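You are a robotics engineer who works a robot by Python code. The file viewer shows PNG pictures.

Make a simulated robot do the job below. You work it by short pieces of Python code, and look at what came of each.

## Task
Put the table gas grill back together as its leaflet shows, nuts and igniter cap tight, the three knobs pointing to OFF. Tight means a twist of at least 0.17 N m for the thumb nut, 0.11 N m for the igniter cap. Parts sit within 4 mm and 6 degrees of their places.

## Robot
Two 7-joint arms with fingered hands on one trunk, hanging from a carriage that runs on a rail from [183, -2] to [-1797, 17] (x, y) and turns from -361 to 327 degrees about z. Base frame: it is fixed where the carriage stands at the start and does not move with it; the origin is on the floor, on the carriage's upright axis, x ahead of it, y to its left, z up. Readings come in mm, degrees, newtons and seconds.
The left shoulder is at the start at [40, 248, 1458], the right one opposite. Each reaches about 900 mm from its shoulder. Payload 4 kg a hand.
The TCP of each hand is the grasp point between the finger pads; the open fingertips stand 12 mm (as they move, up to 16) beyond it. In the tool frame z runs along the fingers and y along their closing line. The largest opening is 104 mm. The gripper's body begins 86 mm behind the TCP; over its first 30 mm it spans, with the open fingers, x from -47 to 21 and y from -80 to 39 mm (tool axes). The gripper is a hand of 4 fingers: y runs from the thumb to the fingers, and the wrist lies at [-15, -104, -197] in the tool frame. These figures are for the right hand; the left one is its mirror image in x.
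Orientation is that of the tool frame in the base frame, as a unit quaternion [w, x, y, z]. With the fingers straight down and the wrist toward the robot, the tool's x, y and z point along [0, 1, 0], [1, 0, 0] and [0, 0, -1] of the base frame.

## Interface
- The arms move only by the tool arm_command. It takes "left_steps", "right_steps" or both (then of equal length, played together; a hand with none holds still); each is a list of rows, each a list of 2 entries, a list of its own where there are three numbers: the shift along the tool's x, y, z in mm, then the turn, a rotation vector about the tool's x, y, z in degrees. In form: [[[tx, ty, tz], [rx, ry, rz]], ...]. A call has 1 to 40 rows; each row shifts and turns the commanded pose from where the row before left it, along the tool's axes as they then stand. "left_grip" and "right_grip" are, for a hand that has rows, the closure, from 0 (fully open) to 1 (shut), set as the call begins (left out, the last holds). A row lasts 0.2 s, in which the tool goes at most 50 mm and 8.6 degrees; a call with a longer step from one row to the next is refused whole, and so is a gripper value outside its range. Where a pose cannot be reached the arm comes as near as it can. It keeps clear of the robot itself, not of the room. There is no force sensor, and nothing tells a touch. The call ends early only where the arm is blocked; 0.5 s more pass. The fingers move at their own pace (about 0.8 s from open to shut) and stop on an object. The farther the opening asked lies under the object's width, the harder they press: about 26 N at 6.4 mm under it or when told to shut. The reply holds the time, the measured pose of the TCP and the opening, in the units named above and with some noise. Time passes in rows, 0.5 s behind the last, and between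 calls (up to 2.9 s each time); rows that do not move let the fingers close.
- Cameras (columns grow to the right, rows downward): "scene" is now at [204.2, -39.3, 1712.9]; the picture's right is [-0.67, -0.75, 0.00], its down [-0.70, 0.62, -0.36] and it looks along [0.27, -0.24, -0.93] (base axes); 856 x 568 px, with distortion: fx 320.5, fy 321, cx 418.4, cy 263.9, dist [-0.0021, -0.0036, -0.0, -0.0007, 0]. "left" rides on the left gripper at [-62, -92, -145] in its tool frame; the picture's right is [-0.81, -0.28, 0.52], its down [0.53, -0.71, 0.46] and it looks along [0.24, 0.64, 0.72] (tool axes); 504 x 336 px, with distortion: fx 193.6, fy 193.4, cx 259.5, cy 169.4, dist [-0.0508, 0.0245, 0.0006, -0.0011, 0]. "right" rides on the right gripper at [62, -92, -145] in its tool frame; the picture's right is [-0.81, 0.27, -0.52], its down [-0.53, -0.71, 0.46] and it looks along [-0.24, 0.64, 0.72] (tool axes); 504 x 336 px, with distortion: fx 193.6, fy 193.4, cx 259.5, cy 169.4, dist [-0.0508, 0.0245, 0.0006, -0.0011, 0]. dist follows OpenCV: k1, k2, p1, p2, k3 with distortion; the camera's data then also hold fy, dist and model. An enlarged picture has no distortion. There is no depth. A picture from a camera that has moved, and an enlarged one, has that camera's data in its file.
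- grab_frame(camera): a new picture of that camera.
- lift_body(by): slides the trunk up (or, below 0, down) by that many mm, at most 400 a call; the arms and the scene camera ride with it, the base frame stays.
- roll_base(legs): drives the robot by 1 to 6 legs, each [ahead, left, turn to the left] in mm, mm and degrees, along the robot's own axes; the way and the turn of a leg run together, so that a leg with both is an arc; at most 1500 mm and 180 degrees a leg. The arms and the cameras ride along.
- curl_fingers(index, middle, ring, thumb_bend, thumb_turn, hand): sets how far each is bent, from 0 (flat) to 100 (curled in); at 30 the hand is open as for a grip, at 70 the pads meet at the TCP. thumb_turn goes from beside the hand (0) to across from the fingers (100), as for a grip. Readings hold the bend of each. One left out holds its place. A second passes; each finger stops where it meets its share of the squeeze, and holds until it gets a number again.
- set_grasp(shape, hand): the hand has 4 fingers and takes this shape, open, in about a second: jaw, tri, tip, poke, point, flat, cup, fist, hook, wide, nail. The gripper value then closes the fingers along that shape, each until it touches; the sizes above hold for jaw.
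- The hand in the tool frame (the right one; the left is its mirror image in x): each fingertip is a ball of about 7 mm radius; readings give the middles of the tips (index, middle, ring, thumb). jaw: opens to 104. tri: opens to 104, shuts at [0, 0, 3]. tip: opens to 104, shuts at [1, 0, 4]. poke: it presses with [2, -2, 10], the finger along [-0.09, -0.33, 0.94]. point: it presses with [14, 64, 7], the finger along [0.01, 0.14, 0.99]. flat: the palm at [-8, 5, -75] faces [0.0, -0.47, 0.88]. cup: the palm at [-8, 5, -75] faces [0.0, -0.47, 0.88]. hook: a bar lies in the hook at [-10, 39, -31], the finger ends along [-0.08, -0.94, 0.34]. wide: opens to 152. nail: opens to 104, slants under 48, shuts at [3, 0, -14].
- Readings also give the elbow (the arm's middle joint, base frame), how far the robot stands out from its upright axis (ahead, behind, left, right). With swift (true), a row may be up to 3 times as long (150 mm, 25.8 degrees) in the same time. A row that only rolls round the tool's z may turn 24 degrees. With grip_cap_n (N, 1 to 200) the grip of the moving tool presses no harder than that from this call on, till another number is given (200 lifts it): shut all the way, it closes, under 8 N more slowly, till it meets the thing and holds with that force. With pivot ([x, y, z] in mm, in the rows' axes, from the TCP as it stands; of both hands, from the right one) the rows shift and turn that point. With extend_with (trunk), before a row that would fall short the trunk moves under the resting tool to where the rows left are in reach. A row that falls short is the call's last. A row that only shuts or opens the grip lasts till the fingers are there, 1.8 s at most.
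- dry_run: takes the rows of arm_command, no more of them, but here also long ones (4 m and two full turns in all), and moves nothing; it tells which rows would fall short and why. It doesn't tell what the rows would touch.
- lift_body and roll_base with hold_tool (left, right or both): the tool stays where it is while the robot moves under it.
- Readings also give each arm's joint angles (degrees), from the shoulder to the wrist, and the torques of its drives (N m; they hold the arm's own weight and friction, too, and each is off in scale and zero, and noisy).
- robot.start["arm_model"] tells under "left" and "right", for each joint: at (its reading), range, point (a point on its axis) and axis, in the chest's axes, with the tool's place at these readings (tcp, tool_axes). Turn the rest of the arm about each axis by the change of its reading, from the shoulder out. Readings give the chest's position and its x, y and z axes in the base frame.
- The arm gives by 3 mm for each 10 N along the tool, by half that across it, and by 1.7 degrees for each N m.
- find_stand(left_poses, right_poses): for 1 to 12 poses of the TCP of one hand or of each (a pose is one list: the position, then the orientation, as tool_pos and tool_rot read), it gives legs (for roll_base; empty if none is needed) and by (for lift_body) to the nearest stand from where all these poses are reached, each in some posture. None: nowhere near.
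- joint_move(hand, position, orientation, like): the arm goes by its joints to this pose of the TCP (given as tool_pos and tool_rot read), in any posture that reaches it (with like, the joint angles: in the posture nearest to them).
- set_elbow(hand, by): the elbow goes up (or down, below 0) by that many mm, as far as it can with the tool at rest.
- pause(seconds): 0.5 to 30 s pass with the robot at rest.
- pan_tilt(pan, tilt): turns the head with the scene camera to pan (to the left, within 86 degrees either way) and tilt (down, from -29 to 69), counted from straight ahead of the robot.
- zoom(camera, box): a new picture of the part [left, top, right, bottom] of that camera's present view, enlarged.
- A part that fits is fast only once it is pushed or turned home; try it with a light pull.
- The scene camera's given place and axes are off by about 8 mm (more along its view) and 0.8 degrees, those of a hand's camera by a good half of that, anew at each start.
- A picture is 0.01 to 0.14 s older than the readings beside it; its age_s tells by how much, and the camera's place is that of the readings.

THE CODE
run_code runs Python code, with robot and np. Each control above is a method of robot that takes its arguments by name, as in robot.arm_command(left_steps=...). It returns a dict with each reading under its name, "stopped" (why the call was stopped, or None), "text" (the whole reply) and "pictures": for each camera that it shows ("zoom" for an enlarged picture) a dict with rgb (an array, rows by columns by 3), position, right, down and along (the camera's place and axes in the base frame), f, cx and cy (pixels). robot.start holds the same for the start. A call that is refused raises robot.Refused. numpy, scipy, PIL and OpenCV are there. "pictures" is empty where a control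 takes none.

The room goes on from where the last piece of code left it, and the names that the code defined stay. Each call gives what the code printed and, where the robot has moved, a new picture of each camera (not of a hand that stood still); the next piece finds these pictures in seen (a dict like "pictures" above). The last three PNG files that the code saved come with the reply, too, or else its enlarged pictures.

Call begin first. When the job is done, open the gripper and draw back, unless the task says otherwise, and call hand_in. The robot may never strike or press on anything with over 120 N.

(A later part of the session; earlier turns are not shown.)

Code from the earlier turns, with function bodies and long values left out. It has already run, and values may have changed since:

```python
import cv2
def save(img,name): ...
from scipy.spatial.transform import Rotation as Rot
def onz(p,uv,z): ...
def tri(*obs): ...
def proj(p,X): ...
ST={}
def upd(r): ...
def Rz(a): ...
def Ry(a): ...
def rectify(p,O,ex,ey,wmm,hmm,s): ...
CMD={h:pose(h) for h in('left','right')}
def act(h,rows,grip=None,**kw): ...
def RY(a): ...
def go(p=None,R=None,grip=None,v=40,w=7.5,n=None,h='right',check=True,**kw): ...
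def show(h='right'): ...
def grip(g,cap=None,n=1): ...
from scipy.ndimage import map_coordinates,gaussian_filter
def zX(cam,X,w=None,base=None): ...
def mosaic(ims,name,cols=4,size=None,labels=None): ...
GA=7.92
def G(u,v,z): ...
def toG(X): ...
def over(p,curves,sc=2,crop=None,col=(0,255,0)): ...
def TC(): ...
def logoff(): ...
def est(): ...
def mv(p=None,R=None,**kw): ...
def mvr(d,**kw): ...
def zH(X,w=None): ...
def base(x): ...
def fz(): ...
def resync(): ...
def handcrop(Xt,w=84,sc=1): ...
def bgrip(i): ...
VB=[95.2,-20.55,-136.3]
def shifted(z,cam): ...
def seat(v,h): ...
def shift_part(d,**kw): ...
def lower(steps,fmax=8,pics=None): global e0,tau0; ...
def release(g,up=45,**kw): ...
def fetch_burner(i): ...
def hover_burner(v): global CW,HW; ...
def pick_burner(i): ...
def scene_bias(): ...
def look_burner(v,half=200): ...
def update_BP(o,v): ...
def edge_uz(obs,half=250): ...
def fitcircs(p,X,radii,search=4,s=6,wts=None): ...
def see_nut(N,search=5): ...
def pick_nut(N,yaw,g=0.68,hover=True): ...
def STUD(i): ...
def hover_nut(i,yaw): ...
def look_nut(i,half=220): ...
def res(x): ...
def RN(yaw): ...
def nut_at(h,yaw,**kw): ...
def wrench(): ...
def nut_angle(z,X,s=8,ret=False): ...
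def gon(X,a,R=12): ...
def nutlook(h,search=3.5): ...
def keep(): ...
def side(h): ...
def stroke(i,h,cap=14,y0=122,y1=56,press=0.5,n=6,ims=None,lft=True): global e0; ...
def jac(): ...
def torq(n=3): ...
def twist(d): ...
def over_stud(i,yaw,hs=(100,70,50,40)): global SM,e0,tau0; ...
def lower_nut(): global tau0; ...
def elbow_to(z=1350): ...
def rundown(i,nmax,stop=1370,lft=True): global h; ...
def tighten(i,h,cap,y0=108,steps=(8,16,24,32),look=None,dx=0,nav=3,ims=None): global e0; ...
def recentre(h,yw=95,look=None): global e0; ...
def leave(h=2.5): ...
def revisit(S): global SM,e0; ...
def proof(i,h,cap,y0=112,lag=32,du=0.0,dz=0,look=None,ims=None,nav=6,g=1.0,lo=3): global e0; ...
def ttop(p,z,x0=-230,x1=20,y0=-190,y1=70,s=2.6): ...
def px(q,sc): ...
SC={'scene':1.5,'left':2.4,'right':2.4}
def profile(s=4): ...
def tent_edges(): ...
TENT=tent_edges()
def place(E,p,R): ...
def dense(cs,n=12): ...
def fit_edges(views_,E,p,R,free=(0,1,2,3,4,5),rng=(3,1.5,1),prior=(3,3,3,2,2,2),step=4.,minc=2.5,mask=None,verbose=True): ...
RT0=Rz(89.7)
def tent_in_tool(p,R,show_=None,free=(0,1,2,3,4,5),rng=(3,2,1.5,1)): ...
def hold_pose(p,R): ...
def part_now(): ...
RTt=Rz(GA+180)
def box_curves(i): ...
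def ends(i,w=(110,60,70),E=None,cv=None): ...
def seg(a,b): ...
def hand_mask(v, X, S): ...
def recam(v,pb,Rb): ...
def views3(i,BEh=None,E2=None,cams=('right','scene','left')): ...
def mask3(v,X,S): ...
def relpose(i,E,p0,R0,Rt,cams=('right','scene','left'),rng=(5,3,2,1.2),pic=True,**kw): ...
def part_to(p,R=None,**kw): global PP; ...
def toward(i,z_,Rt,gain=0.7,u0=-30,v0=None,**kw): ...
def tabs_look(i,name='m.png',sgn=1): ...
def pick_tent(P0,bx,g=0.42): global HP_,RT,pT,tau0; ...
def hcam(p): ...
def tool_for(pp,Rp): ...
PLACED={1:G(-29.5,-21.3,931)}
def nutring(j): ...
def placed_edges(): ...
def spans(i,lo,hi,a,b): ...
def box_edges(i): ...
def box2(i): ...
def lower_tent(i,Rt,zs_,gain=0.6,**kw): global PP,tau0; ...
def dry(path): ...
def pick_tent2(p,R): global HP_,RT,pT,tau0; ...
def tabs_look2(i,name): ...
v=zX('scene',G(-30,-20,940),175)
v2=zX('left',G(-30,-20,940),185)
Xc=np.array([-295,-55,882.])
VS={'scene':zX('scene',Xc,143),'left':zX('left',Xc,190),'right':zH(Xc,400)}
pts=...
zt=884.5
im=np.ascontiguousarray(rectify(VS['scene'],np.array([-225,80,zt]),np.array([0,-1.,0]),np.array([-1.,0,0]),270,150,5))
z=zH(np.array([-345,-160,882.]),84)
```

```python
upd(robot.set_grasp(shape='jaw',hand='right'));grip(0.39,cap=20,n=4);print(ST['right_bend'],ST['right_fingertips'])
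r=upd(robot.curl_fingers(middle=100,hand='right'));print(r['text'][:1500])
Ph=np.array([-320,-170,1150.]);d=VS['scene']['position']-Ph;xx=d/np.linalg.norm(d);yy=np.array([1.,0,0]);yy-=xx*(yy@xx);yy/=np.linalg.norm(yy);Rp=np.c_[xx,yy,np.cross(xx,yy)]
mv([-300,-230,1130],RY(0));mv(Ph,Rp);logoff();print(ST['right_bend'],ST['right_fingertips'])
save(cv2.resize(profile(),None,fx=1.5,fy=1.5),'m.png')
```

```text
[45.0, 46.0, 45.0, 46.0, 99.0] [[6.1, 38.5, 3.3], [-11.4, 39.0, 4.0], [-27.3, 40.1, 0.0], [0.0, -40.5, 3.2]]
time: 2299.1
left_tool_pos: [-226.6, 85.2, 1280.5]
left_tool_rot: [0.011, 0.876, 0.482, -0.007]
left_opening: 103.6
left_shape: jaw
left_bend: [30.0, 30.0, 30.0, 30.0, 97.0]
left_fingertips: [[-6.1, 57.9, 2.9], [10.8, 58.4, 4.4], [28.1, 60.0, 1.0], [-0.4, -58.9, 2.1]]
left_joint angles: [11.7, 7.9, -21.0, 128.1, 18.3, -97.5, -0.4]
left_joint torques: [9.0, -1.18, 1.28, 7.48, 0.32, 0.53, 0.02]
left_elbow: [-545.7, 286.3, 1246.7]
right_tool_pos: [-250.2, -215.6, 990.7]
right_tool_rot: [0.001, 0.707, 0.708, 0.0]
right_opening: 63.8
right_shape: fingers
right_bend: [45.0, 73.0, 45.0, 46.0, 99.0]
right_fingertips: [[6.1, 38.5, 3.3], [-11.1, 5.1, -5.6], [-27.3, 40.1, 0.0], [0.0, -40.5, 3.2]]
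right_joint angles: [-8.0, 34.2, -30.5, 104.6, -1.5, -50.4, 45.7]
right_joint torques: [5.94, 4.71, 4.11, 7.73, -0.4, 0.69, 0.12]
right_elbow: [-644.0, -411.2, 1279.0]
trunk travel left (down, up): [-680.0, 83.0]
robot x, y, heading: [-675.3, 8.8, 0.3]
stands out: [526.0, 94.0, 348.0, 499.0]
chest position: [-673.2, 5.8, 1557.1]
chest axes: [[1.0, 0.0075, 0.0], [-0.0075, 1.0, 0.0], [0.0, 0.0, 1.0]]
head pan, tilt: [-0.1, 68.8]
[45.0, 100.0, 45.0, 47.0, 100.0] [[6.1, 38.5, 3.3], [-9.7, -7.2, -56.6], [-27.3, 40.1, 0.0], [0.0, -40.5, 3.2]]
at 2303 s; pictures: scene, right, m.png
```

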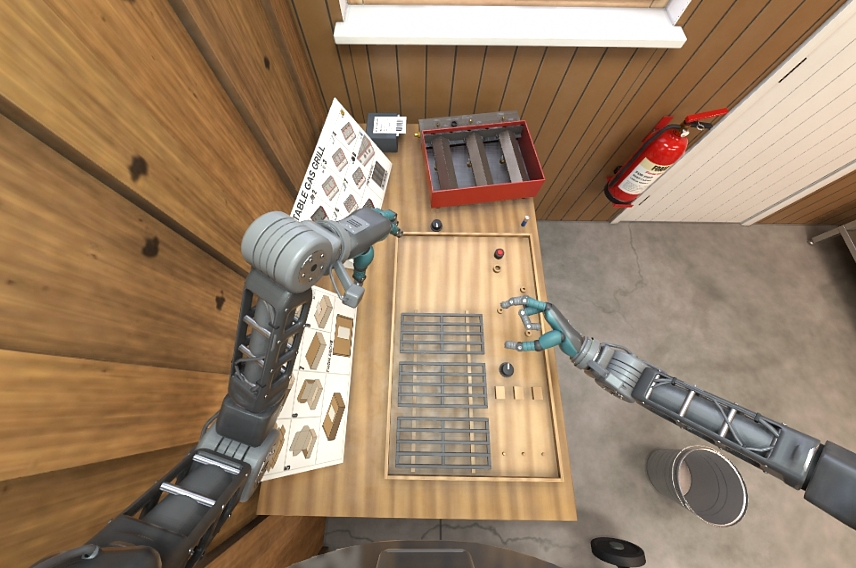

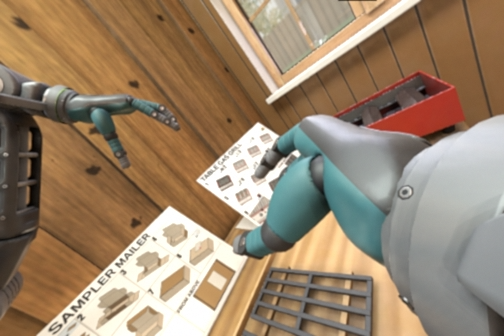

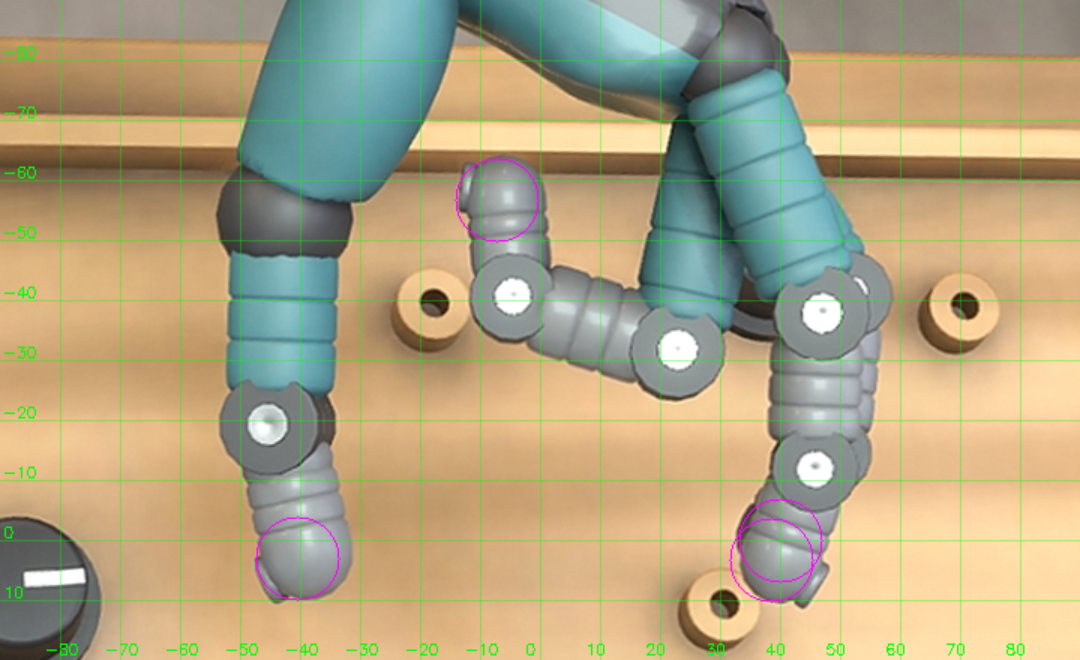

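```python
GL,GP,GB,GT=118.3,26.5,3.8,8.0
def grate_edges(camloc,bars=range(5),tops=False):
    """silhouette edges seen from camloc (in the grate's frame, origin: middle of its top)"""
    E=[]
    for k in bars:
        y=(k-2)*GP
        for s in(-1,1):
            near=(camloc[1]-(y+s*GB))*s>0
            z_=-(GT-.3) if near else -.3
            for a,b in((-GL+12,-9),(9,GL-12)): E.append(seg([a,y+s*(GB-.15),z_],[b,y+s*(GB-.15),z_]))
    for x0,hw in((-GL+3.7,3.7),(0,3.7),(GL-3.7,3.7)):
        for s in(-1,1):
            near=(camloc[0]-(x0+s*hw))*s>0;z_=-(GT-.3) if near else -.8
            for k in range(4): E.append(seg([x0+s*(hw-.15),(k-2)*GP+8,z_],[x0+s*(hw-.15),(k-1)*GP-8,z_]))
    return E
def hand_mask2(v,X,S):
    pe,Re=est();t,Rc=TC();c=((X-(pe+Re@t))@(Re@Rc));uu=259.5+193.6*c[:,0]/c[:,2];vv=169.4+193.6*c[:,1]/c[:,2]
    poly=np.array([[228,240],[255,212],[245,175],[300,105],[520,105],[520,340],[400,340],[335,225],[285,255],[250,265]],np.float32)
    return np.array([cv2.pointPolygonTest(poly,(float(a),float(b)),False)<0 for a,b in zip(uu,vv)])&(c[:,2]>0)
GTILT=Ry(5.6)
def grate_in_tool(p,R,show_=None,rng=(3,2,1.5,1),free=(0,1,2,3,4,5)):
    v=hcam(robot.zoom(camera='right',box=[60,76,400,303])['pictures']['zoom'])
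    E=grate_edges(R.T@(v['position']-p));p,R=fit_edges([v],E,p,R,prior=(9,9,9,3,3,3),rng=rng,mask=hand_mask2,free=free)
    if show_ is not None: show_.append(over(v,dense(place(E,p,R),4),1.8))
    pe,Re=est();L=Re@GTILT.T;Rt=L.T@R
    print('  grate in level tool frame',L.T@(p-pe),'long axis',np.round(np.degrees(Rt[:,0]),1).tolist()[1:],'up',np.round(np.degrees(Rt[:,2]),1).tolist()[:2])
    return p,R
GR={0:np.array([-291.5,-53,882.])};GOFF=np.array([-14.0,0,-2.8])
mv([-300,-230,1130],RY(0));elbow_to(1340);resync()
def over_grate(P,h_,yaw=-0.3,**kw): mv(P+[0,0,h_]-RY(yaw)@GOFF,RY(yaw)@GTILT,**kw)
for h_ in(150,80,50,35): over_grate(GR[0],h_,v=25)
ims=[];pG,RG_=grate_in_tool(GR[0],RT0,ims,rng=(4,3,2,1.5,1));print(pG);mosaic(ims,'m.png');show()
```

```text
fit [1.43, 2.42, -3.76, -1.53, -0.1, -0.8] n 255 inl 0.76
  grate in level tool frame [-11.7   2.   35.6] long axis [0.9, 1.4] up [1.4, -0.1]
[-290.1  -50.6  878.2]
t 2310.7 pos [-293.4  -39.   913.5] yaw 0.0 err [-2.   0.  -0.7] [-0.25, 0.0, 0.3] open 64.2 q [-5.5, 12.7, -42.9, 86.4, -23.9, -46.0, 60.3] elb [-641.6, -294.9, 1237.8]
at 2311 s; pictures: scene, right, m.png
```

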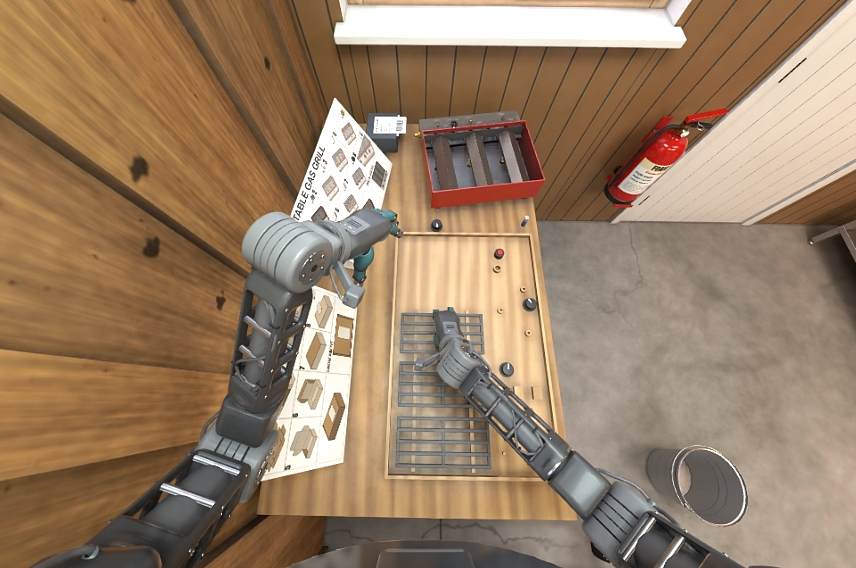

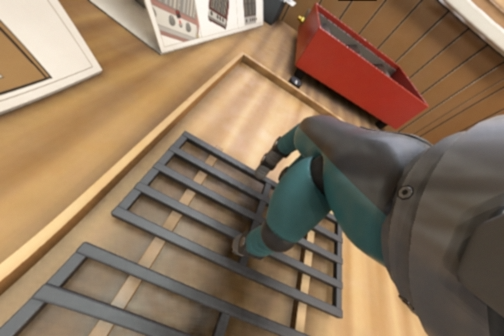

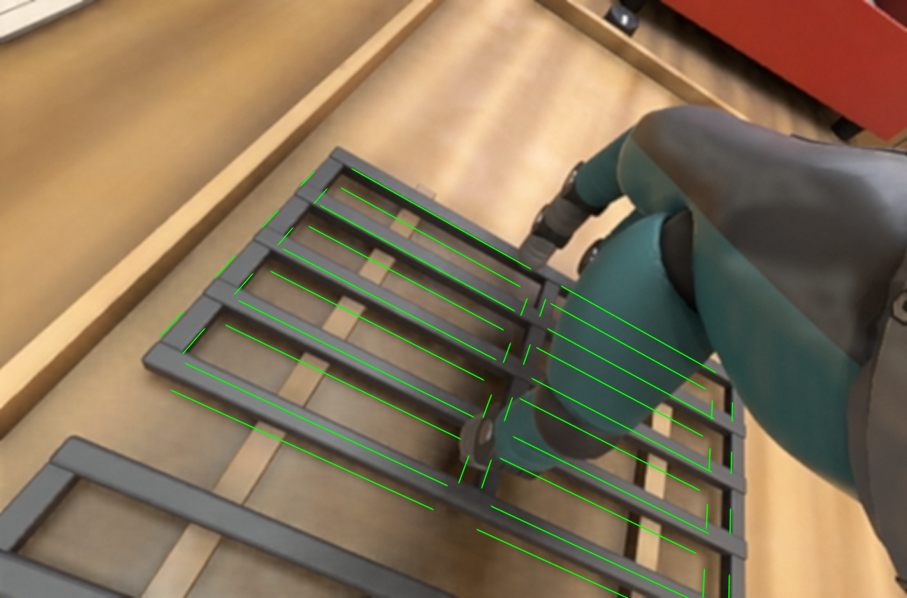

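```python
v=hcam(robot.zoom(camera='right',box=[60,76,400,303])['pictures']['zoom'])
def score(v,E,p,R,mask=None):
    g=gaussian_filter(v['rgb'].astype(float),(1,1,0));S=np.concatenate([np.linspace(a,b,max(3,int(np.linalg.norm(b-a)/4))) for a,b in E]);X=p+S@R.T
    gm=np.sqrt((np.gradient(g,axis=0)**2+np.gradient(g,axis=1)**2).sum(-1));uv=proj(v,X);ok=mask(v,X,S) if mask else np.ones(len(X),bool)
    return np.sqrt(map_coordinates(gm,[uv[ok,1],uv[ok,0]],order=1)).mean()
best=[]
for GT in(5,6,7,8):
    for ini in([2,1,3],[3,0,1],[1,1,5]):
        E=grate_edges(RT0.T@(v['position']-GR[0]));p,R=fit_edges([v],E,GR[0]+ini,RT0,prior=(9,9,9,3,3,3),rng=(3,2,1.5,1),mask=hand_mask2,verbose=False)
        best.append((score(v,E,p,R,hand_mask2),GT,p,R));print(GT,ini,round(best[-1][0],3),p,np.degrees(Rot.from_matrix(R@RT0.T).as_rotvec()))
_,GT,pG,RG_=max(best,key=lambda b:b[0]);E=grate_edges(RT0.T@(v['position']-GR[0]))
save(over(v,dense(place(E,pG,RG_),4),2.6),'m.png')
```

```text
5 [2, 1, 3] 4.01 [-287.   -51.9  883.3] [-1.9 -1.6 -0.9]
5 [3, 0, 1] 3.966 [-287.1  -52.2  883.3] [-1.4 -1.1 -0.7]
5 [1, 1, 5] 3.996 [-287.1  -51.9  883.3] [-1.9 -1.5 -0.9]
6 [2, 1, 3] 3.753 [-287.4  -52.   883.7] [-1.8 -0.8 -1. ]
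6 [3, 0, 1] 3.755 [-287.4  -52.   883.7] [-1.9 -0.8 -1. ]
6 [1, 1, 5] 3.736 [-287.6  -52.2  884. ] [-1.7 -0.7 -0.9]
7 [2, 1, 3] 3.739 [-288.5  -52.6  885.3] [-1.   0.5 -0.6]
7 [3, 0, 1] 3.734 [-288.4  -52.9  885.1] [-1.   0.4 -0.6]
7 [1, 1, 5] 3.719 [-288.8  -52.8  885.8] [-0.7  0.8 -0.5]
8 [2, 1, 3] 3.813 [-289.1  -52.5  886.6] [-0.7  0.7 -0.5]
8 [3, 0, 1] 3.802 [-288.6  -53.5  885.5] [-0.8  0.3 -0.5]
8 [1, 1, 5] 3.813 [-289.1  -52.6  886.6] [-0.7  0.7 -0.5]
at 2311 s; pictures: m.png
```

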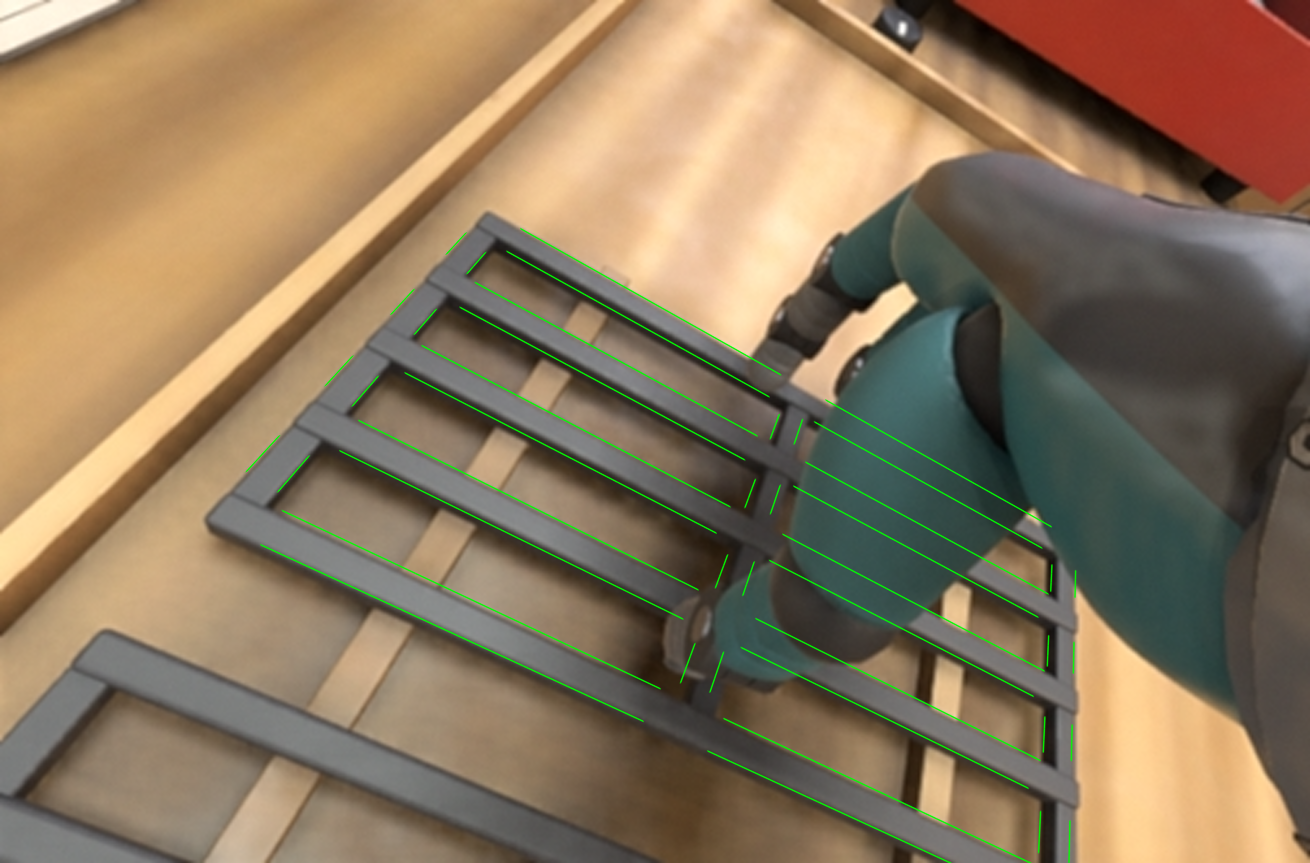

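```python
from scipy.optimize import least_squares
def gsamples(dims,camloc):
    global GL,GP,GB,GT
    GL,GP,GB,GT=dims;E=grate_edges(camloc);S=[];D=[]
    for a,b in E:
        n=20 if abs(b[0]-a[0])>1 else 3
        for t in (np.arange(n)+.5)/n: S.append(a+(b-a)*t);D.append((b-a)/np.linalg.norm(b-a))
    return np.array(S),np.array(D)
def find_edges(v,X,Dw,rg):
    g=gaussian_filter(v['rgb'].astype(float),(1,1,0));uv=proj(v,X);t=proj(v,X+Dw)-uv;t/=np.linalg.norm(t,axis=1)[:,None];nr=np.c_[-t[:,1],t[:,0]];ppm=v['f']/np.linalg.norm(X-v['position'],axis=1)
    o=np.linspace(-1,1,61);Q=uv[:,None]+nr[:,None]*(o[None]*(rg*ppm)[:,None])[...,None]
    col=g[...,0]-g[...,2]   # wood is warm, the iron is not
    f=lambda d_:map_coordinates(col,[Q[...,1]+d_*nr[:,None,1],Q[...,0]+d_*nr[:,None,0]],order=1,mode='nearest')
    m=np.abs(f(.7)-f(-.7));j=m.argmax(1);H,W=col.shape;ok=(m.max(1)>4)&(j>0)&(j<60)&(uv[:,0]>5)&(uv[:,0]<W-5)&(uv[:,1]>5)&(uv[:,1]<H-5)
    return ok,uv+nr*(o[j]*rg*ppm)[:,None],nr,ppm
vsn=VS['scene'];x=np.r_[118.3,26.5,3.5,6.5,pG-GR[0],0,0,-.5,0,0,0]
def poses(x): return [(GR[0]+x[4:7],Rot.from_rotvec(np.radians(x[7:10])).as_matrix()@RT0),(GR[0]+[x[10],x[11],0],Rz(x[12])@RT0)]
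for rg in(2.5,2,1.5,1.2):
    ob=[]
    for vv,(p,R) in zip((v,vsn),poses(x)):
        cl=R.T@(vv['position']-p);S,D=gsamples(x[:4],cl);X=p+S@R.T;ok,q,nr,ppm=find_edges(vv,X,D@R.T,rg)
        if vv is v: ok&=hand_mask2(vv,X,S)
        ob.append((vv,cl,ok,q,nr,ppm))
    def res(x): return np.concatenate([(((proj(vv,p+gsamples(x[:4],cl)[0]@R.T)-q)*nr).sum(1)/ppm)[ok] for (vv,cl,ok,q,nr,ppm),(p,R) in zip(ob,poses(x))])
    r=least_squares(res,x,loss='cauchy',f_scale=.3);x=r.x;print(np.round(x,2).tolist(),np.mean(np.abs(r.fun)<.3).round(2))
GL,GP,GB,GT=x[:4];pG,RG_=poses(x)[0]
save(over(v,dense(place(grate_edges(ob[0][1]),pG,RG_),4),2.6),'m.png')
```

```text
[118.65, 26.54, 3.78, 8.09, 3.15, -0.43, 2.88, -1.01, -0.27, -0.57, 0.6, 0.3, -0.06] 0.85
[118.63, 26.54, 3.83, 7.8, 3.16, -0.63, 2.75, -0.9, -0.23, -0.5, 0.57, 0.29, -0.05] 0.86
[118.63, 26.54, 3.84, 7.81, 3.15, -0.61, 2.75, -0.91, -0.22, -0.51, 0.57, 0.3, -0.05] 0.85
[118.62, 26.54, 3.84, 7.81, 3.14, -0.61, 2.77, -0.9, -0.22, -0.51, 0.57, 0.29, -0.05] 0.86
at 2311 s; pictures: m.png
```

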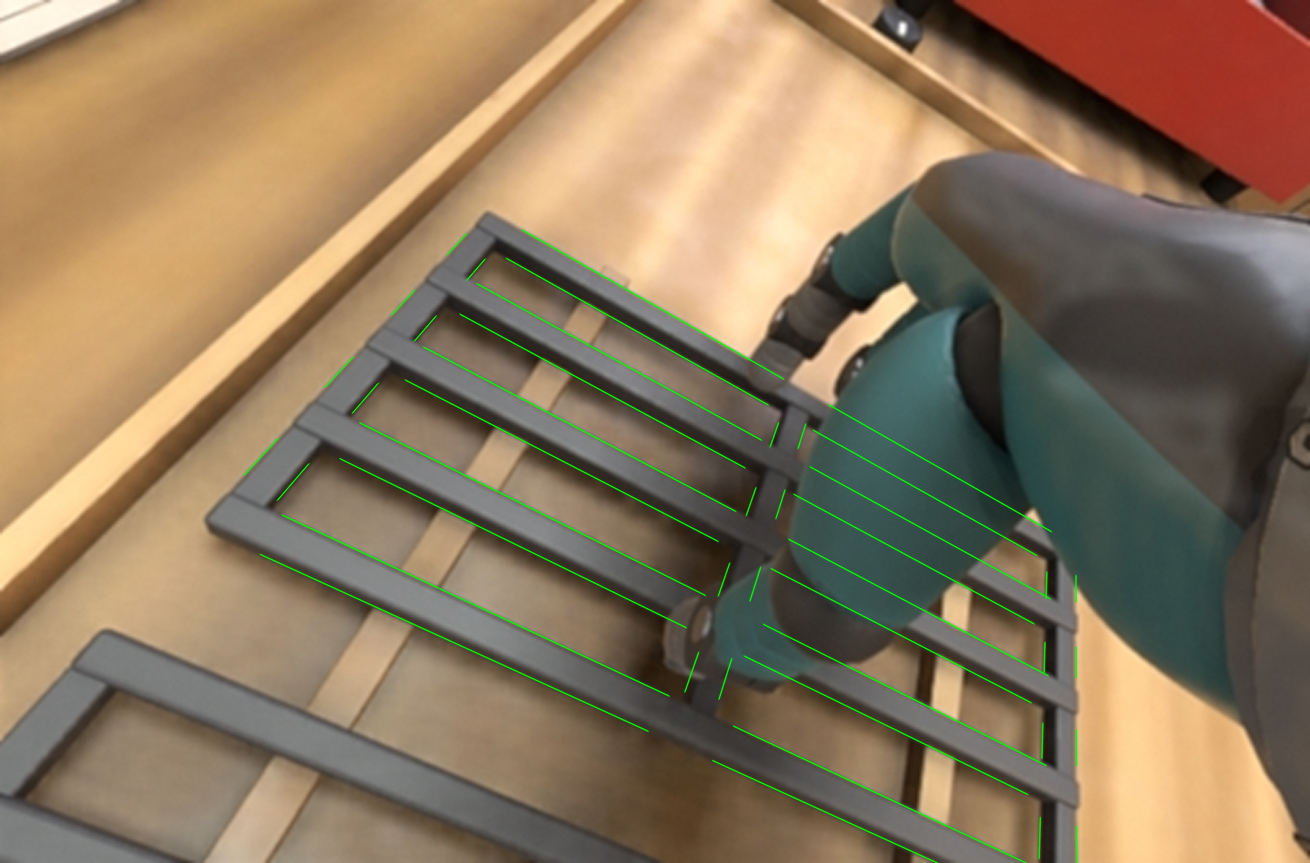

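```python
def chroma(v):
    q=dict(v);c=v['rgb'].astype(float);c=(c[...,0]-c[...,2])*0.8;q['rgb']=np.dstack([c,c,c]);return q
def grate_in_tool(p,R,show_=None,rng=(3,2,1.5,1),free=(0,1,2,3,4,5),mode='sil'):
    global GLOC
    v=hcam(robot.zoom(camera='right',box=[60,76,400,303])['pictures']['zoom'])
    E=grate_edges(R.T@(v['position']-p)) if mode=='sil' else GTOP
    p,R=fit_edges([chroma(v) if mode=='sil' else v],E,p,R,prior=(9,9,9,3,3,3),rng=rng,mask=hand_mask2,free=free)
    if show_ is not None: show_.append(over(v,dense(place(E,p,R),4),1.6))
    pe,Re=est();L=Re@GTILT.T;Rt=L.T@R;GLOC=L.T@(p-pe)
    print('  grate in level tool frame',GLOC,'long axis',np.round(np.degrees(Rt[:,0]),1).tolist()[1:],'up',np.round(np.degrees(Rt[:,2]),1).tolist()[:2])
    return p,R
def servo_grate(h_,gain=1.0,**kw):
    pe,Re=est();L=Re@GTILT.T;Rt=L.T@RG_;dyaw=-np.degrees(Rt[1,0])*gain
    d=(GLOC-GOFF-[0,0,h_])*[gain,gain,1];pc,Rc=CMD['right'];D=Rz(dyaw)
    go(pc+L@d,D@Rc,**kw);return logoff()
ims=[];pG,RG_=grate_in_tool(pG,RG_)
servo_grate(20,v=6);pG,RG_=grate_in_tool(pG,RG_)
servo_grate(15,0.7,v=3);pG,RG_=grate_in_tool(pG,RG_,ims);tau0=torq(2)
print(ST['right_fingertips'],ST['right_bend'])
ims.append(over(zX('left',CMD['right'][0]+[0,-10,0],84),[],1.6));mosaic(ims,'m.png',2)
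```

```text
fit [0.02, 0.0, -0.03, -0.01, -0.09, -0.01] n 364 inl 1.00
  grate in level tool frame [-14.7   3.7  29.1] long axis [0.6, 0.8] up [0.8, -0.3]
  fit [-0.24, 0.91, 0.18, -0.05, 0.02, 0.43] n 353 inl 1.00
  grate in level tool frame [-13.2   0.4  16.8] long axis [-0.4, 0.8] up [0.8, -0.3]
  fit [-0.16, 0.2, -0.34, -0.04, 0.01, -0.24] n 348 inl 1.00
  grate in level tool frame [-13.3  -0.   12.3] long axis [0.1, 0.8] up [0.8, -0.3]
[[6.1, 38.5, 3.3], [-9.7, -7.2, -56.6], [-27.3, 40.1, 0.0], [0.0, -40.5, 3.2]] [45.0, 100.0, 45.0, 47.0, 100.0]
at 2313 s; pictures: scene, right, m.png
```

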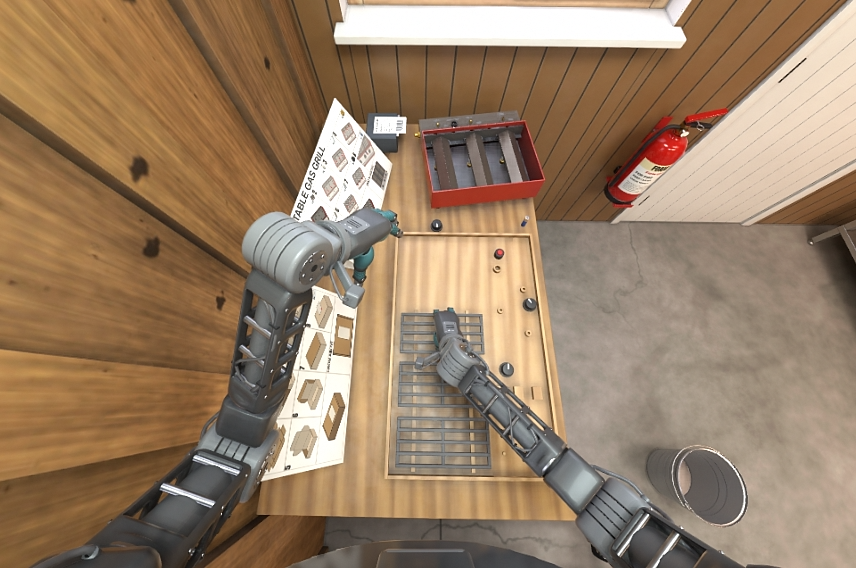

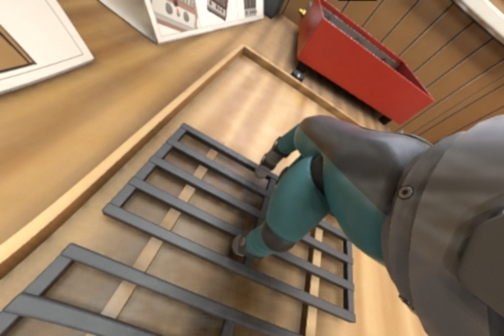

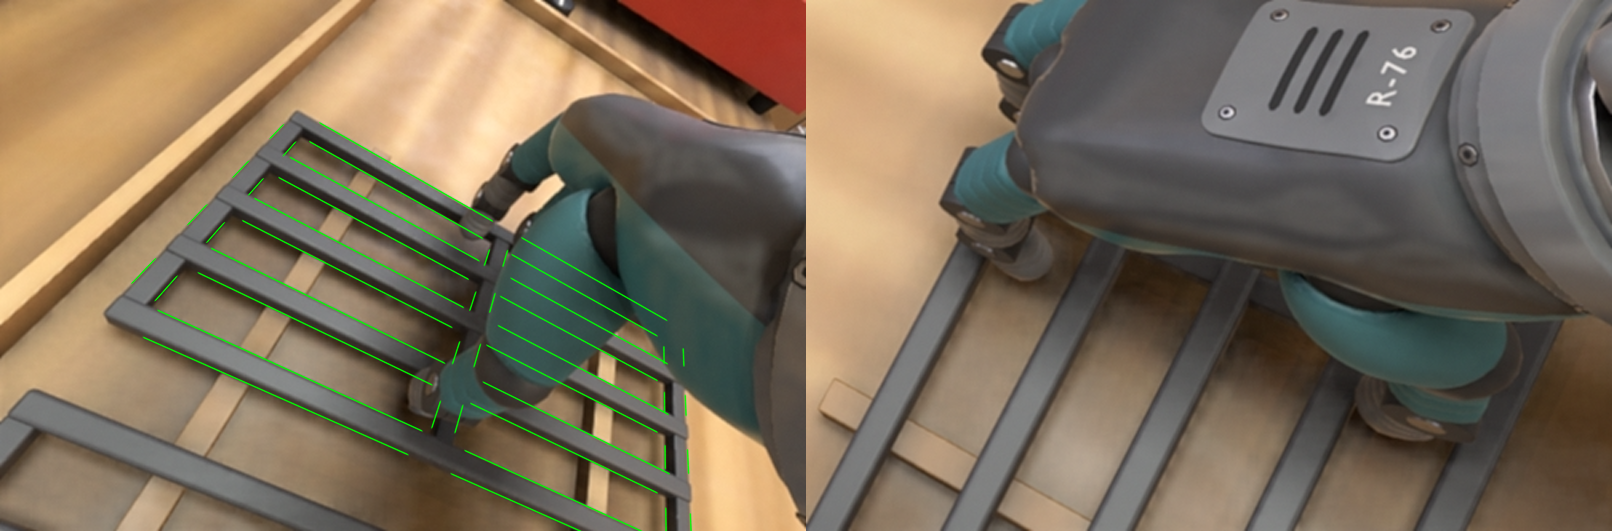

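```python
ims=[]
for h_ in(11,8,5,2.5,0):
    e=servo_grate(h_,0.5,v=2);f=fz();print(h_,e,f);pG,RG_=grate_in_tool(pG,RG_,rng=(2,1.5,1))
    if f[2]>7: break
print(ST['right_fingertips'],ST['right_bend'])
ims=[over(zX('left',CMD['right'][0]+[0,-10,0],84),[],1.6),handcrop([0,0,3],130,1.6)];mosaic(ims,'m.png',2)
```

```text
11 [-0.6 -0.  -0.9] [-0.6  0.2  0.3]
  fit [-0.67, 0.33, -0.27, -0.04, 0.0, -0.05] n 344 inl 1.00
  grate in level tool frame [-13.4  -0.7   8.4] long axis [0.1, 0.8] up [0.8, -0.3]
8 [-1.   0.4  0.2] [-0.8  0.   0.8]
  fit [0.22, -0.11, -0.48, 0.07, 0.16, -0.04] n 337 inl 0.99
  grate in level tool frame [-13.9  -0.2   5.9] long axis [0.1, 0.7] up [0.7, -0.2]
5 [-1.7  0.4 -0.1] [-2.  -0.   3.1]
  fit [0.69, -0.29, 0.18, 0.12, 0.16, 0.04] n 332 inl 0.99
  grate in level tool frame [-14.1   0.7   2.2] long axis [-0.0, 0.6] up [0.6, 0.0]
2.5 [-1.8  0.7  0.6] [-3.1 -0.5  4.5]
  fit [0.49, -0.64, -0.03, -0.24, -0.0, 0.38] n 328 inl 0.99
  grate in level tool frame [-14.7   1.    0. ] long axis [-0.4, 0.8] up [0.8, -0.0]
0 [-2.3  0.8  2.4] [-5.8 -1.2 10.5]
  fit [0.82, 0.04, -0.67, 0.04, 0.11, 0.31] n 326 inl 0.99
  grate in level tool frame [-14.6   1.5  -1.4] long axis [-0.6, 0.8] up [0.8, 0.2]
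[[6.0, 38.1, 3.9], [-9.7, -7.2, -56.6], [-26.8, 35.7, -0.8], [0.0, -40.5, 3.2]] [46.0, 100.0, 48.0, 46.0, 100.0]
at 2317 s; pictures: scene, right, m.png
```

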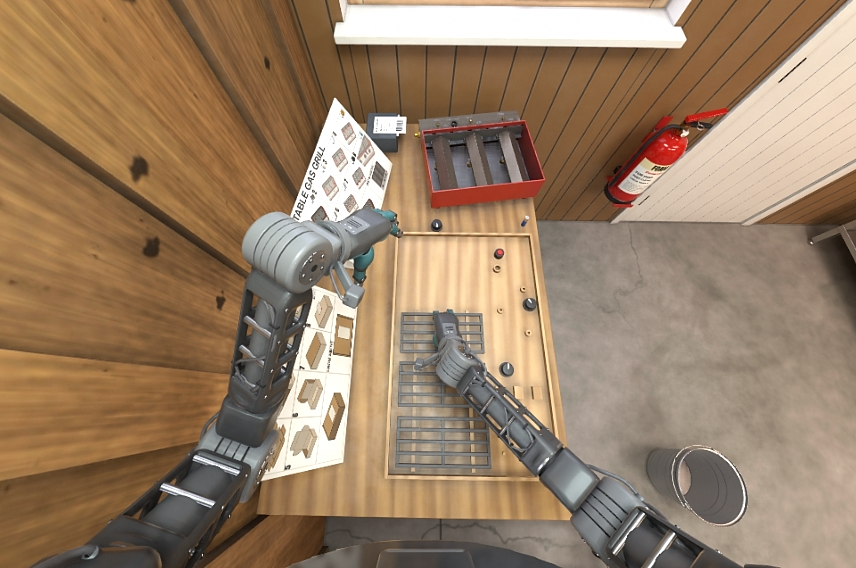

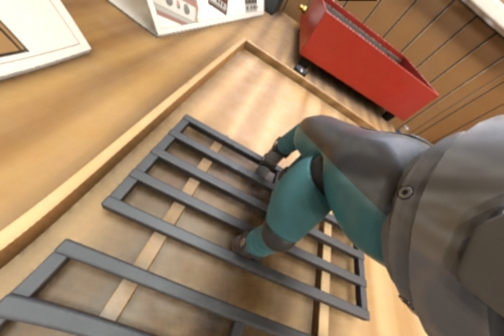

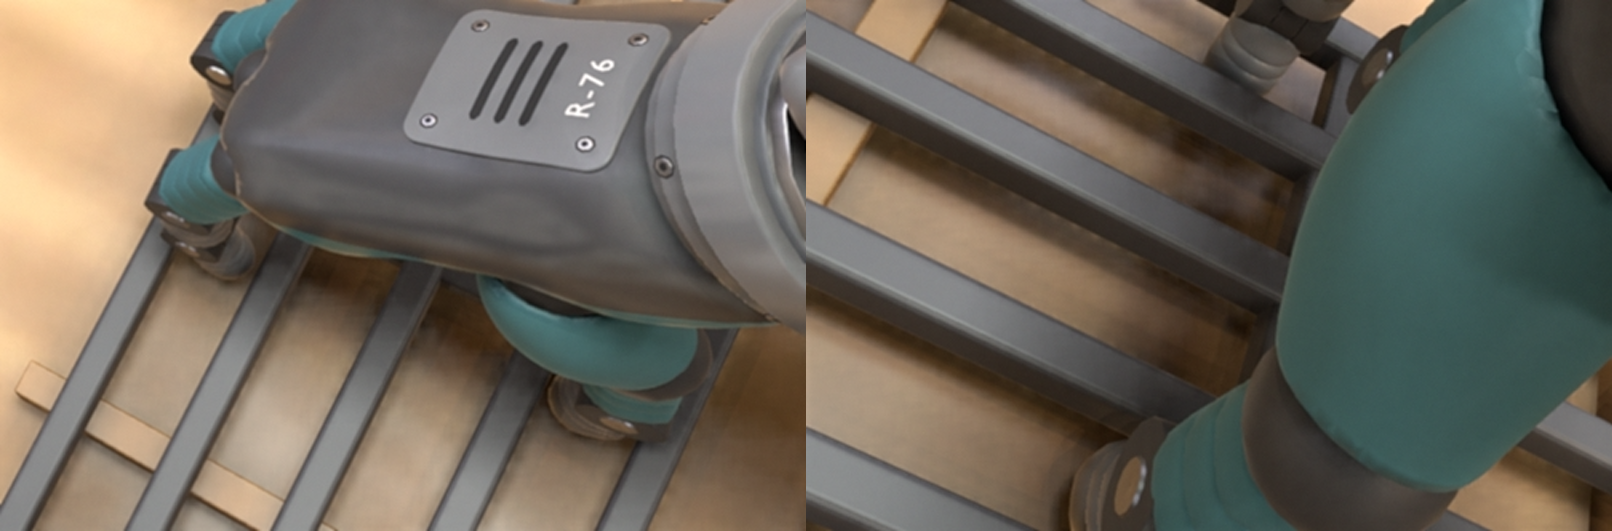

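```python
go(CMD['right'][0]+[0,0,1.2],v=2);print(fz(),ST['right_fingertips'])
act('right',[[[0,0,0],[0,0,0]]],None,grip_cap_n=22);print(ST['right_shape'])
r=upd(robot.curl_fingers(index=62,ring=62,thumb_bend=62,hand='right'));upd(robot.pause(seconds=0.5));print(ST['right_fingertips'],ST['right_bend'],ST['right_opening'],fz())
ims=[];pG,RG_=grate_in_tool(pG,RG_,ims)
for k in range(3):
    go(CMD['right'][0]+[0,0,3],v=2);logoff();print(fz(),ST['right_fingertips']);pG,RG_=grate_in_tool(pG+[0,0,2],RG_,ims if k==2 else None)
print(pG);mosaic(ims,'m.png',2)
```

```text
[-1.3  1.5  1.6] [[6.0, 38.1, 3.9], [-9.7, -7.2, -56.6], [-26.8, 35.7, -0.8], [0.0, -40.5, 3.2]]
fingers
[[6.7, 33.9, 5.5], [-9.7, -7.2, -56.6], [-27.6, 33.6, 0.8], [0.7, -35.7, 5.6]] [48.0, 100.0, 49.0, 43.0, 100.0] 55.8 [-2.5  0.8  5.1]
  fit [0.14, 0.65, 0.19, -0.18, -0.38, -0.53] n 329 inl 0.99
  grate in level tool frame [-14.    1.6  -0.4] long axis [-0.0, 1.0] up [1.0, -0.2]
[-2.   0.8  0.3] [[6.9, 34.8, 5.6], [-9.7, -7.2, -56.6], [-28.0, 34.8, 1.9], [0.7, -35.7, 5.6]]
  fit [0.35, 0.17, 0.24, 0.13, -0.07, -0.27] n 329 inl 0.99
  grate in level tool frame [-13.8   2.1   0.3] long axis [0.2, 0.9] up [0.9, -0.2]
[  3.    2.1 -10.4] [[7.1, 36.0, 5.1], [-9.7, -7.2, -56.6], [-28.0, 34.8, 1.9], [1.0, -35.5, 5.2]]
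  fit [0.33, -0.24, -0.22, 0.04, 0.02, -0.54] n 327 inl 0.99
  grate in level tool frame [-13.8   2.5   0.9] long axis [0.7, 0.9] up [0.9, -0.2]
[-0.1  0.5 -7.6] [[7.1, 36.0, 5.1], [-9.7, -7.2, -56.6], [-28.0, 34.8, 1.9], [1.7, -35.1, 5.1]]
  fit [0.2, -0.37, -0.05, 1.94, 0.07, -0.44] n 328 inl 0.99
  grate in level tool frame [-14.1   2.7   1.3] long axis [1.1, -0.9] up [-0.9, -0.2]
[-286.2  -52.9  889.5]
at 2321 s; pictures: scene, right, m.png
```

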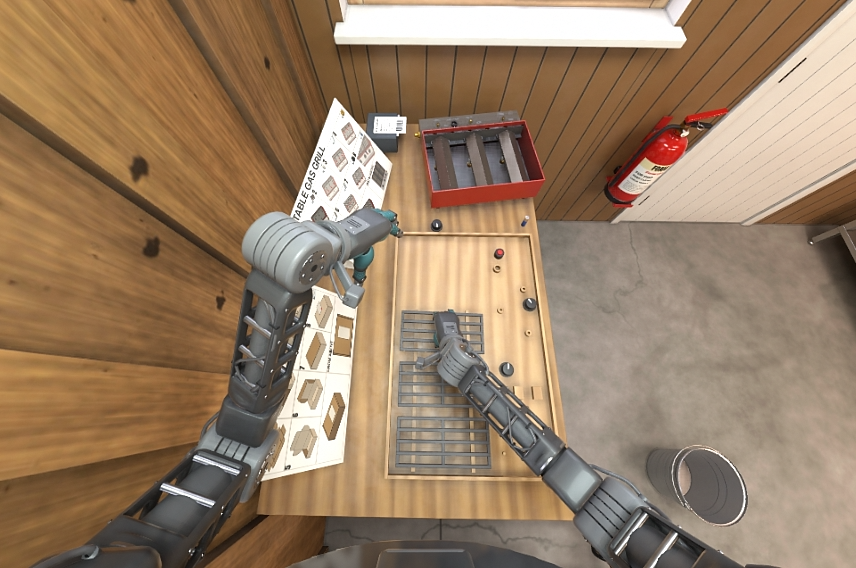

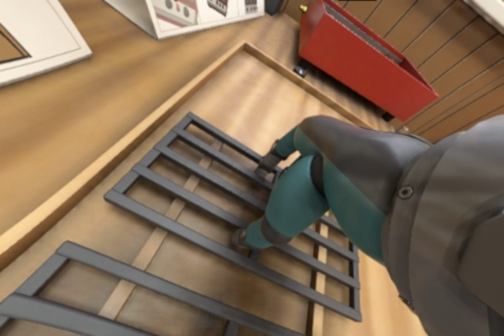

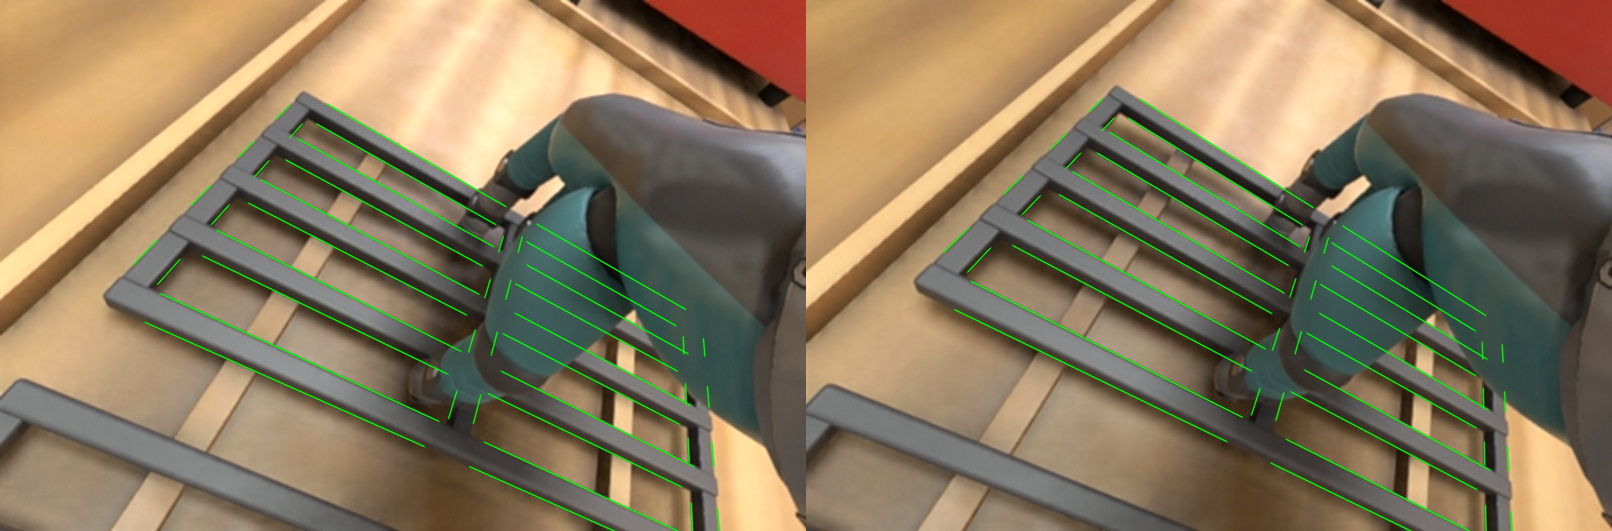

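```python
ims=[]
for k in range(3):
    go(CMD['right'][0]+[0,0,4],v=2);logoff();print(fz(),ST['right_fingertips']);pG,RG_=grate_in_tool(pG+[0,0,3.5],RG_,rng=(4,3,2,1.5,1))
for k in range(3):
    upd(robot.pause(seconds=3));logoff();pG,RG_=grate_in_tool(pG,RG_,ims if k==2 else None)
print(pG,ST['right_fingertips'],ST['right_bend']);mosaic(ims,'m.png',2)
```

```text
[ 0.3  0.9 -7.2] [[7.1, 36.0, 5.1], [-9.7, -7.2, -56.6], [-28.0, 34.8, 1.9], [1.7, -35.1, 5.1]]
  fit [0.32, -0.4, -0.79, 3.73, 0.15, -0.09] n 336 inl 0.99
  grate in level tool frame [-14.3   2.8   2.5] long axis [1.2, -4.5] up [-4.5, -0.1]
[ 1.3  1.4 -8.7] [[7.1, 36.0, 5.1], [-9.7, -7.2, -56.6], [-28.0, 34.8, 1.9], [1.7, -35.1, 5.1]]
  fit [0.3, -0.18, -0.88, 1.93, 0.19, 0.06] n 338 inl 1.00
  grate in level tool frame [-14.3   2.8   3. ] long axis [1.2, -6.4] up [-6.4, 0.1]
[ 0.1  0.6 -7.4] [[7.1, 36.0, 5.1], [-9.7, -7.2, -56.6], [-29.1, 35.1, 2.1], [1.7, -35.1, 5.1]]
  fit [0.09, -0.24, -0.43, 2.55, 0.16, -0.0] n 343 inl 1.00
  grate in level tool frame [-14.4   2.8   3.9] long axis [1.2, -8.9] up [-8.9, 0.2]
  fit [0.14, 0.17, 0.24, -0.29, 0.03, -0.07] n 343 inl 1.00
  grate in level tool frame [-14.3   2.8   3.9] long axis [1.3, -8.6] up [-8.6, 0.3]
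  fit [0.21, -0.04, 0.27, 0.02, 0.0, -0.0] n 343 inl 1.00
  grate in level tool frame [-14.3   2.8   3.9] long axis [1.3, -8.6] up [-8.6, 0.3]
  fit [-0.01, -0.05, -0.32, -0.0, -0.02, 0.01] n 343 inl 1.00
  grate in level tool frame [-14.3   2.8   3.9] long axis [1.3, -8.6] up [-8.6, 0.3]
[-285.1  -53.7  898.1] [[7.1, 36.0, 5.1], [-9.7, -7.2, -56.6], [-29.1, 35.1, 2.1], [1.7, -35.1, 5.1]] [47.0, 100.0, 48.0, 56.0, 99.0]
at 2332 s; pictures: scene, right, m.png
```

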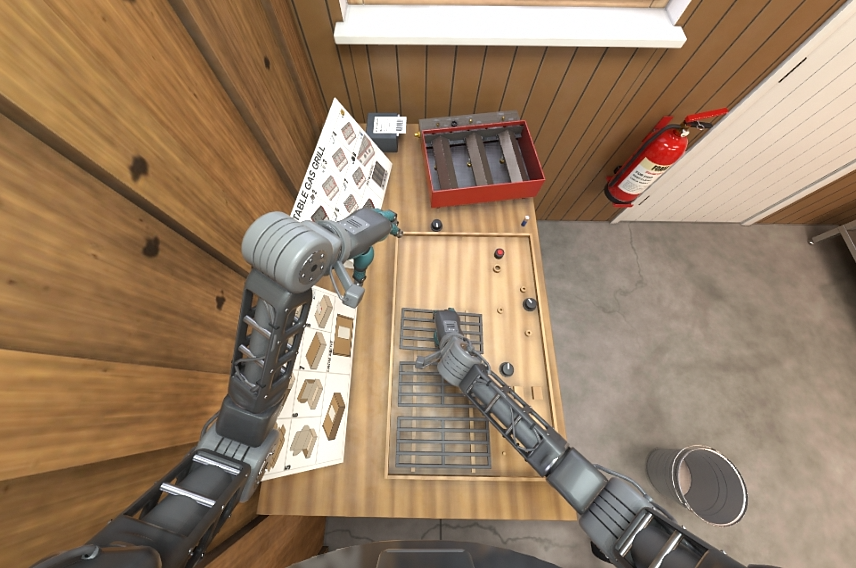

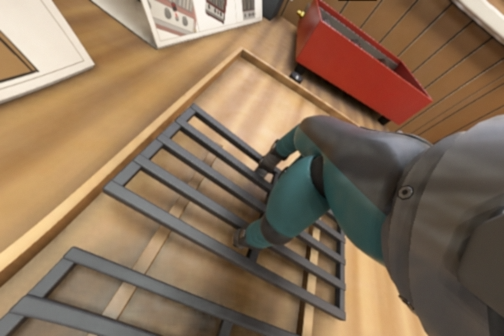

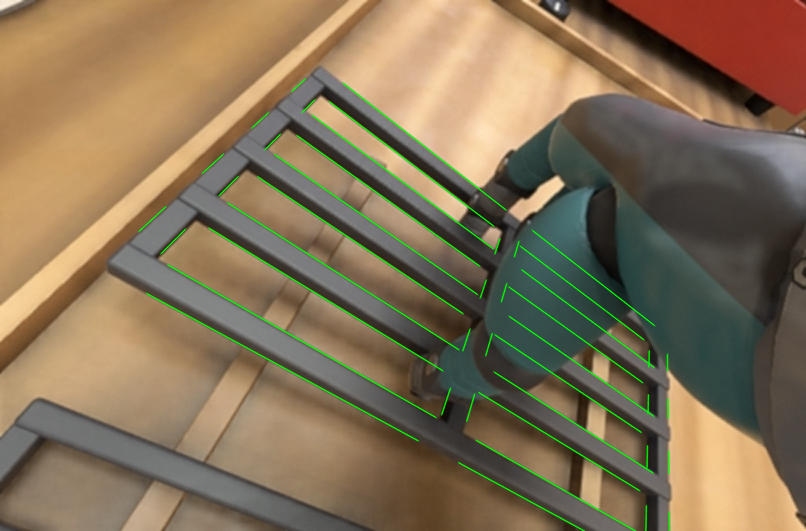

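```python
for k in range(6):
    go(CMD['right'][0]+[0,0,-3],v=2);logoff();f=fz();print(f);pG,RG_=grate_in_tool(pG+[0,0,-2.5],Rot.from_rotvec(np.radians([-1.4,0,0])).as_matrix()@RG_,rng=(4,3,2,1.5,1));print(pG)
    if f[2]>2: break
```

```text
[ 1.3  1.3 -9.2]
  fit [0.2, -0.09, 0.03, 0.03, -0.0, -0.02] n 340 inl 1.00
  grate in level tool frame [-14.3   2.8   3.7] long axis [1.3, -7.2] up [-7.2, 0.3]
[-284.9  -53.8  895.6]
[-0.5  0.  -6.2]
  fit [0.01, -0.01, 0.09, -0.4, 0.05, -0.2] n 339 inl 0.99
  grate in level tool frame [-14.3   2.8   3.2] long axis [1.5, -5.5] up [-5.5, 0.3]
[-284.9  -53.8  893.2]
[-0.2  0.2 -5.7]
  fit [-0.36, 0.28, 0.25, -0.33, 0.05, -0.07] n 338 inl 0.99
  grate in level tool frame [-14.1   2.6   2.8] long axis [1.6, -3.8] up [-3.8, 0.4]
[-285.2  -53.5  890.9]
[-1.4 -0.2 -3.3]
  fit [-0.08, 0.19, 0.36, -0.26, -0.1, -0.15] n 335 inl 0.99
  grate in level tool frame [-13.9   2.5   2.3] long axis [1.7, -2.2] up [-2.2, 0.3]
[-285.3  -53.3  888.8]
[-0.8 -0.3 -3.9]
  fit [0.01, 0.36, 0.22, -0.11, -0.14, 0.22] n 333 inl 0.99
  grate in level tool frame [-13.8   2.6   2. ] long axis [1.5, -0.8] up [-0.8, 0.2]
[-285.3  -53.   886.5]
[ 1.8  0.8 -6.2]
  fit [-0.17, 0.39, 0.23, -0.18, -0.2, 0.04] n 330 inl 0.99
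  grate in level tool frame [-13.7   2.7   1.4] long axis [1.5, 0.7] up [0.7, -0.0]
[-285.5  -52.6  884.2]
at 2336 s; pictures: scene, right, 7329_zoom.png, 7332_zoom.png, 7335_zoom.png
```

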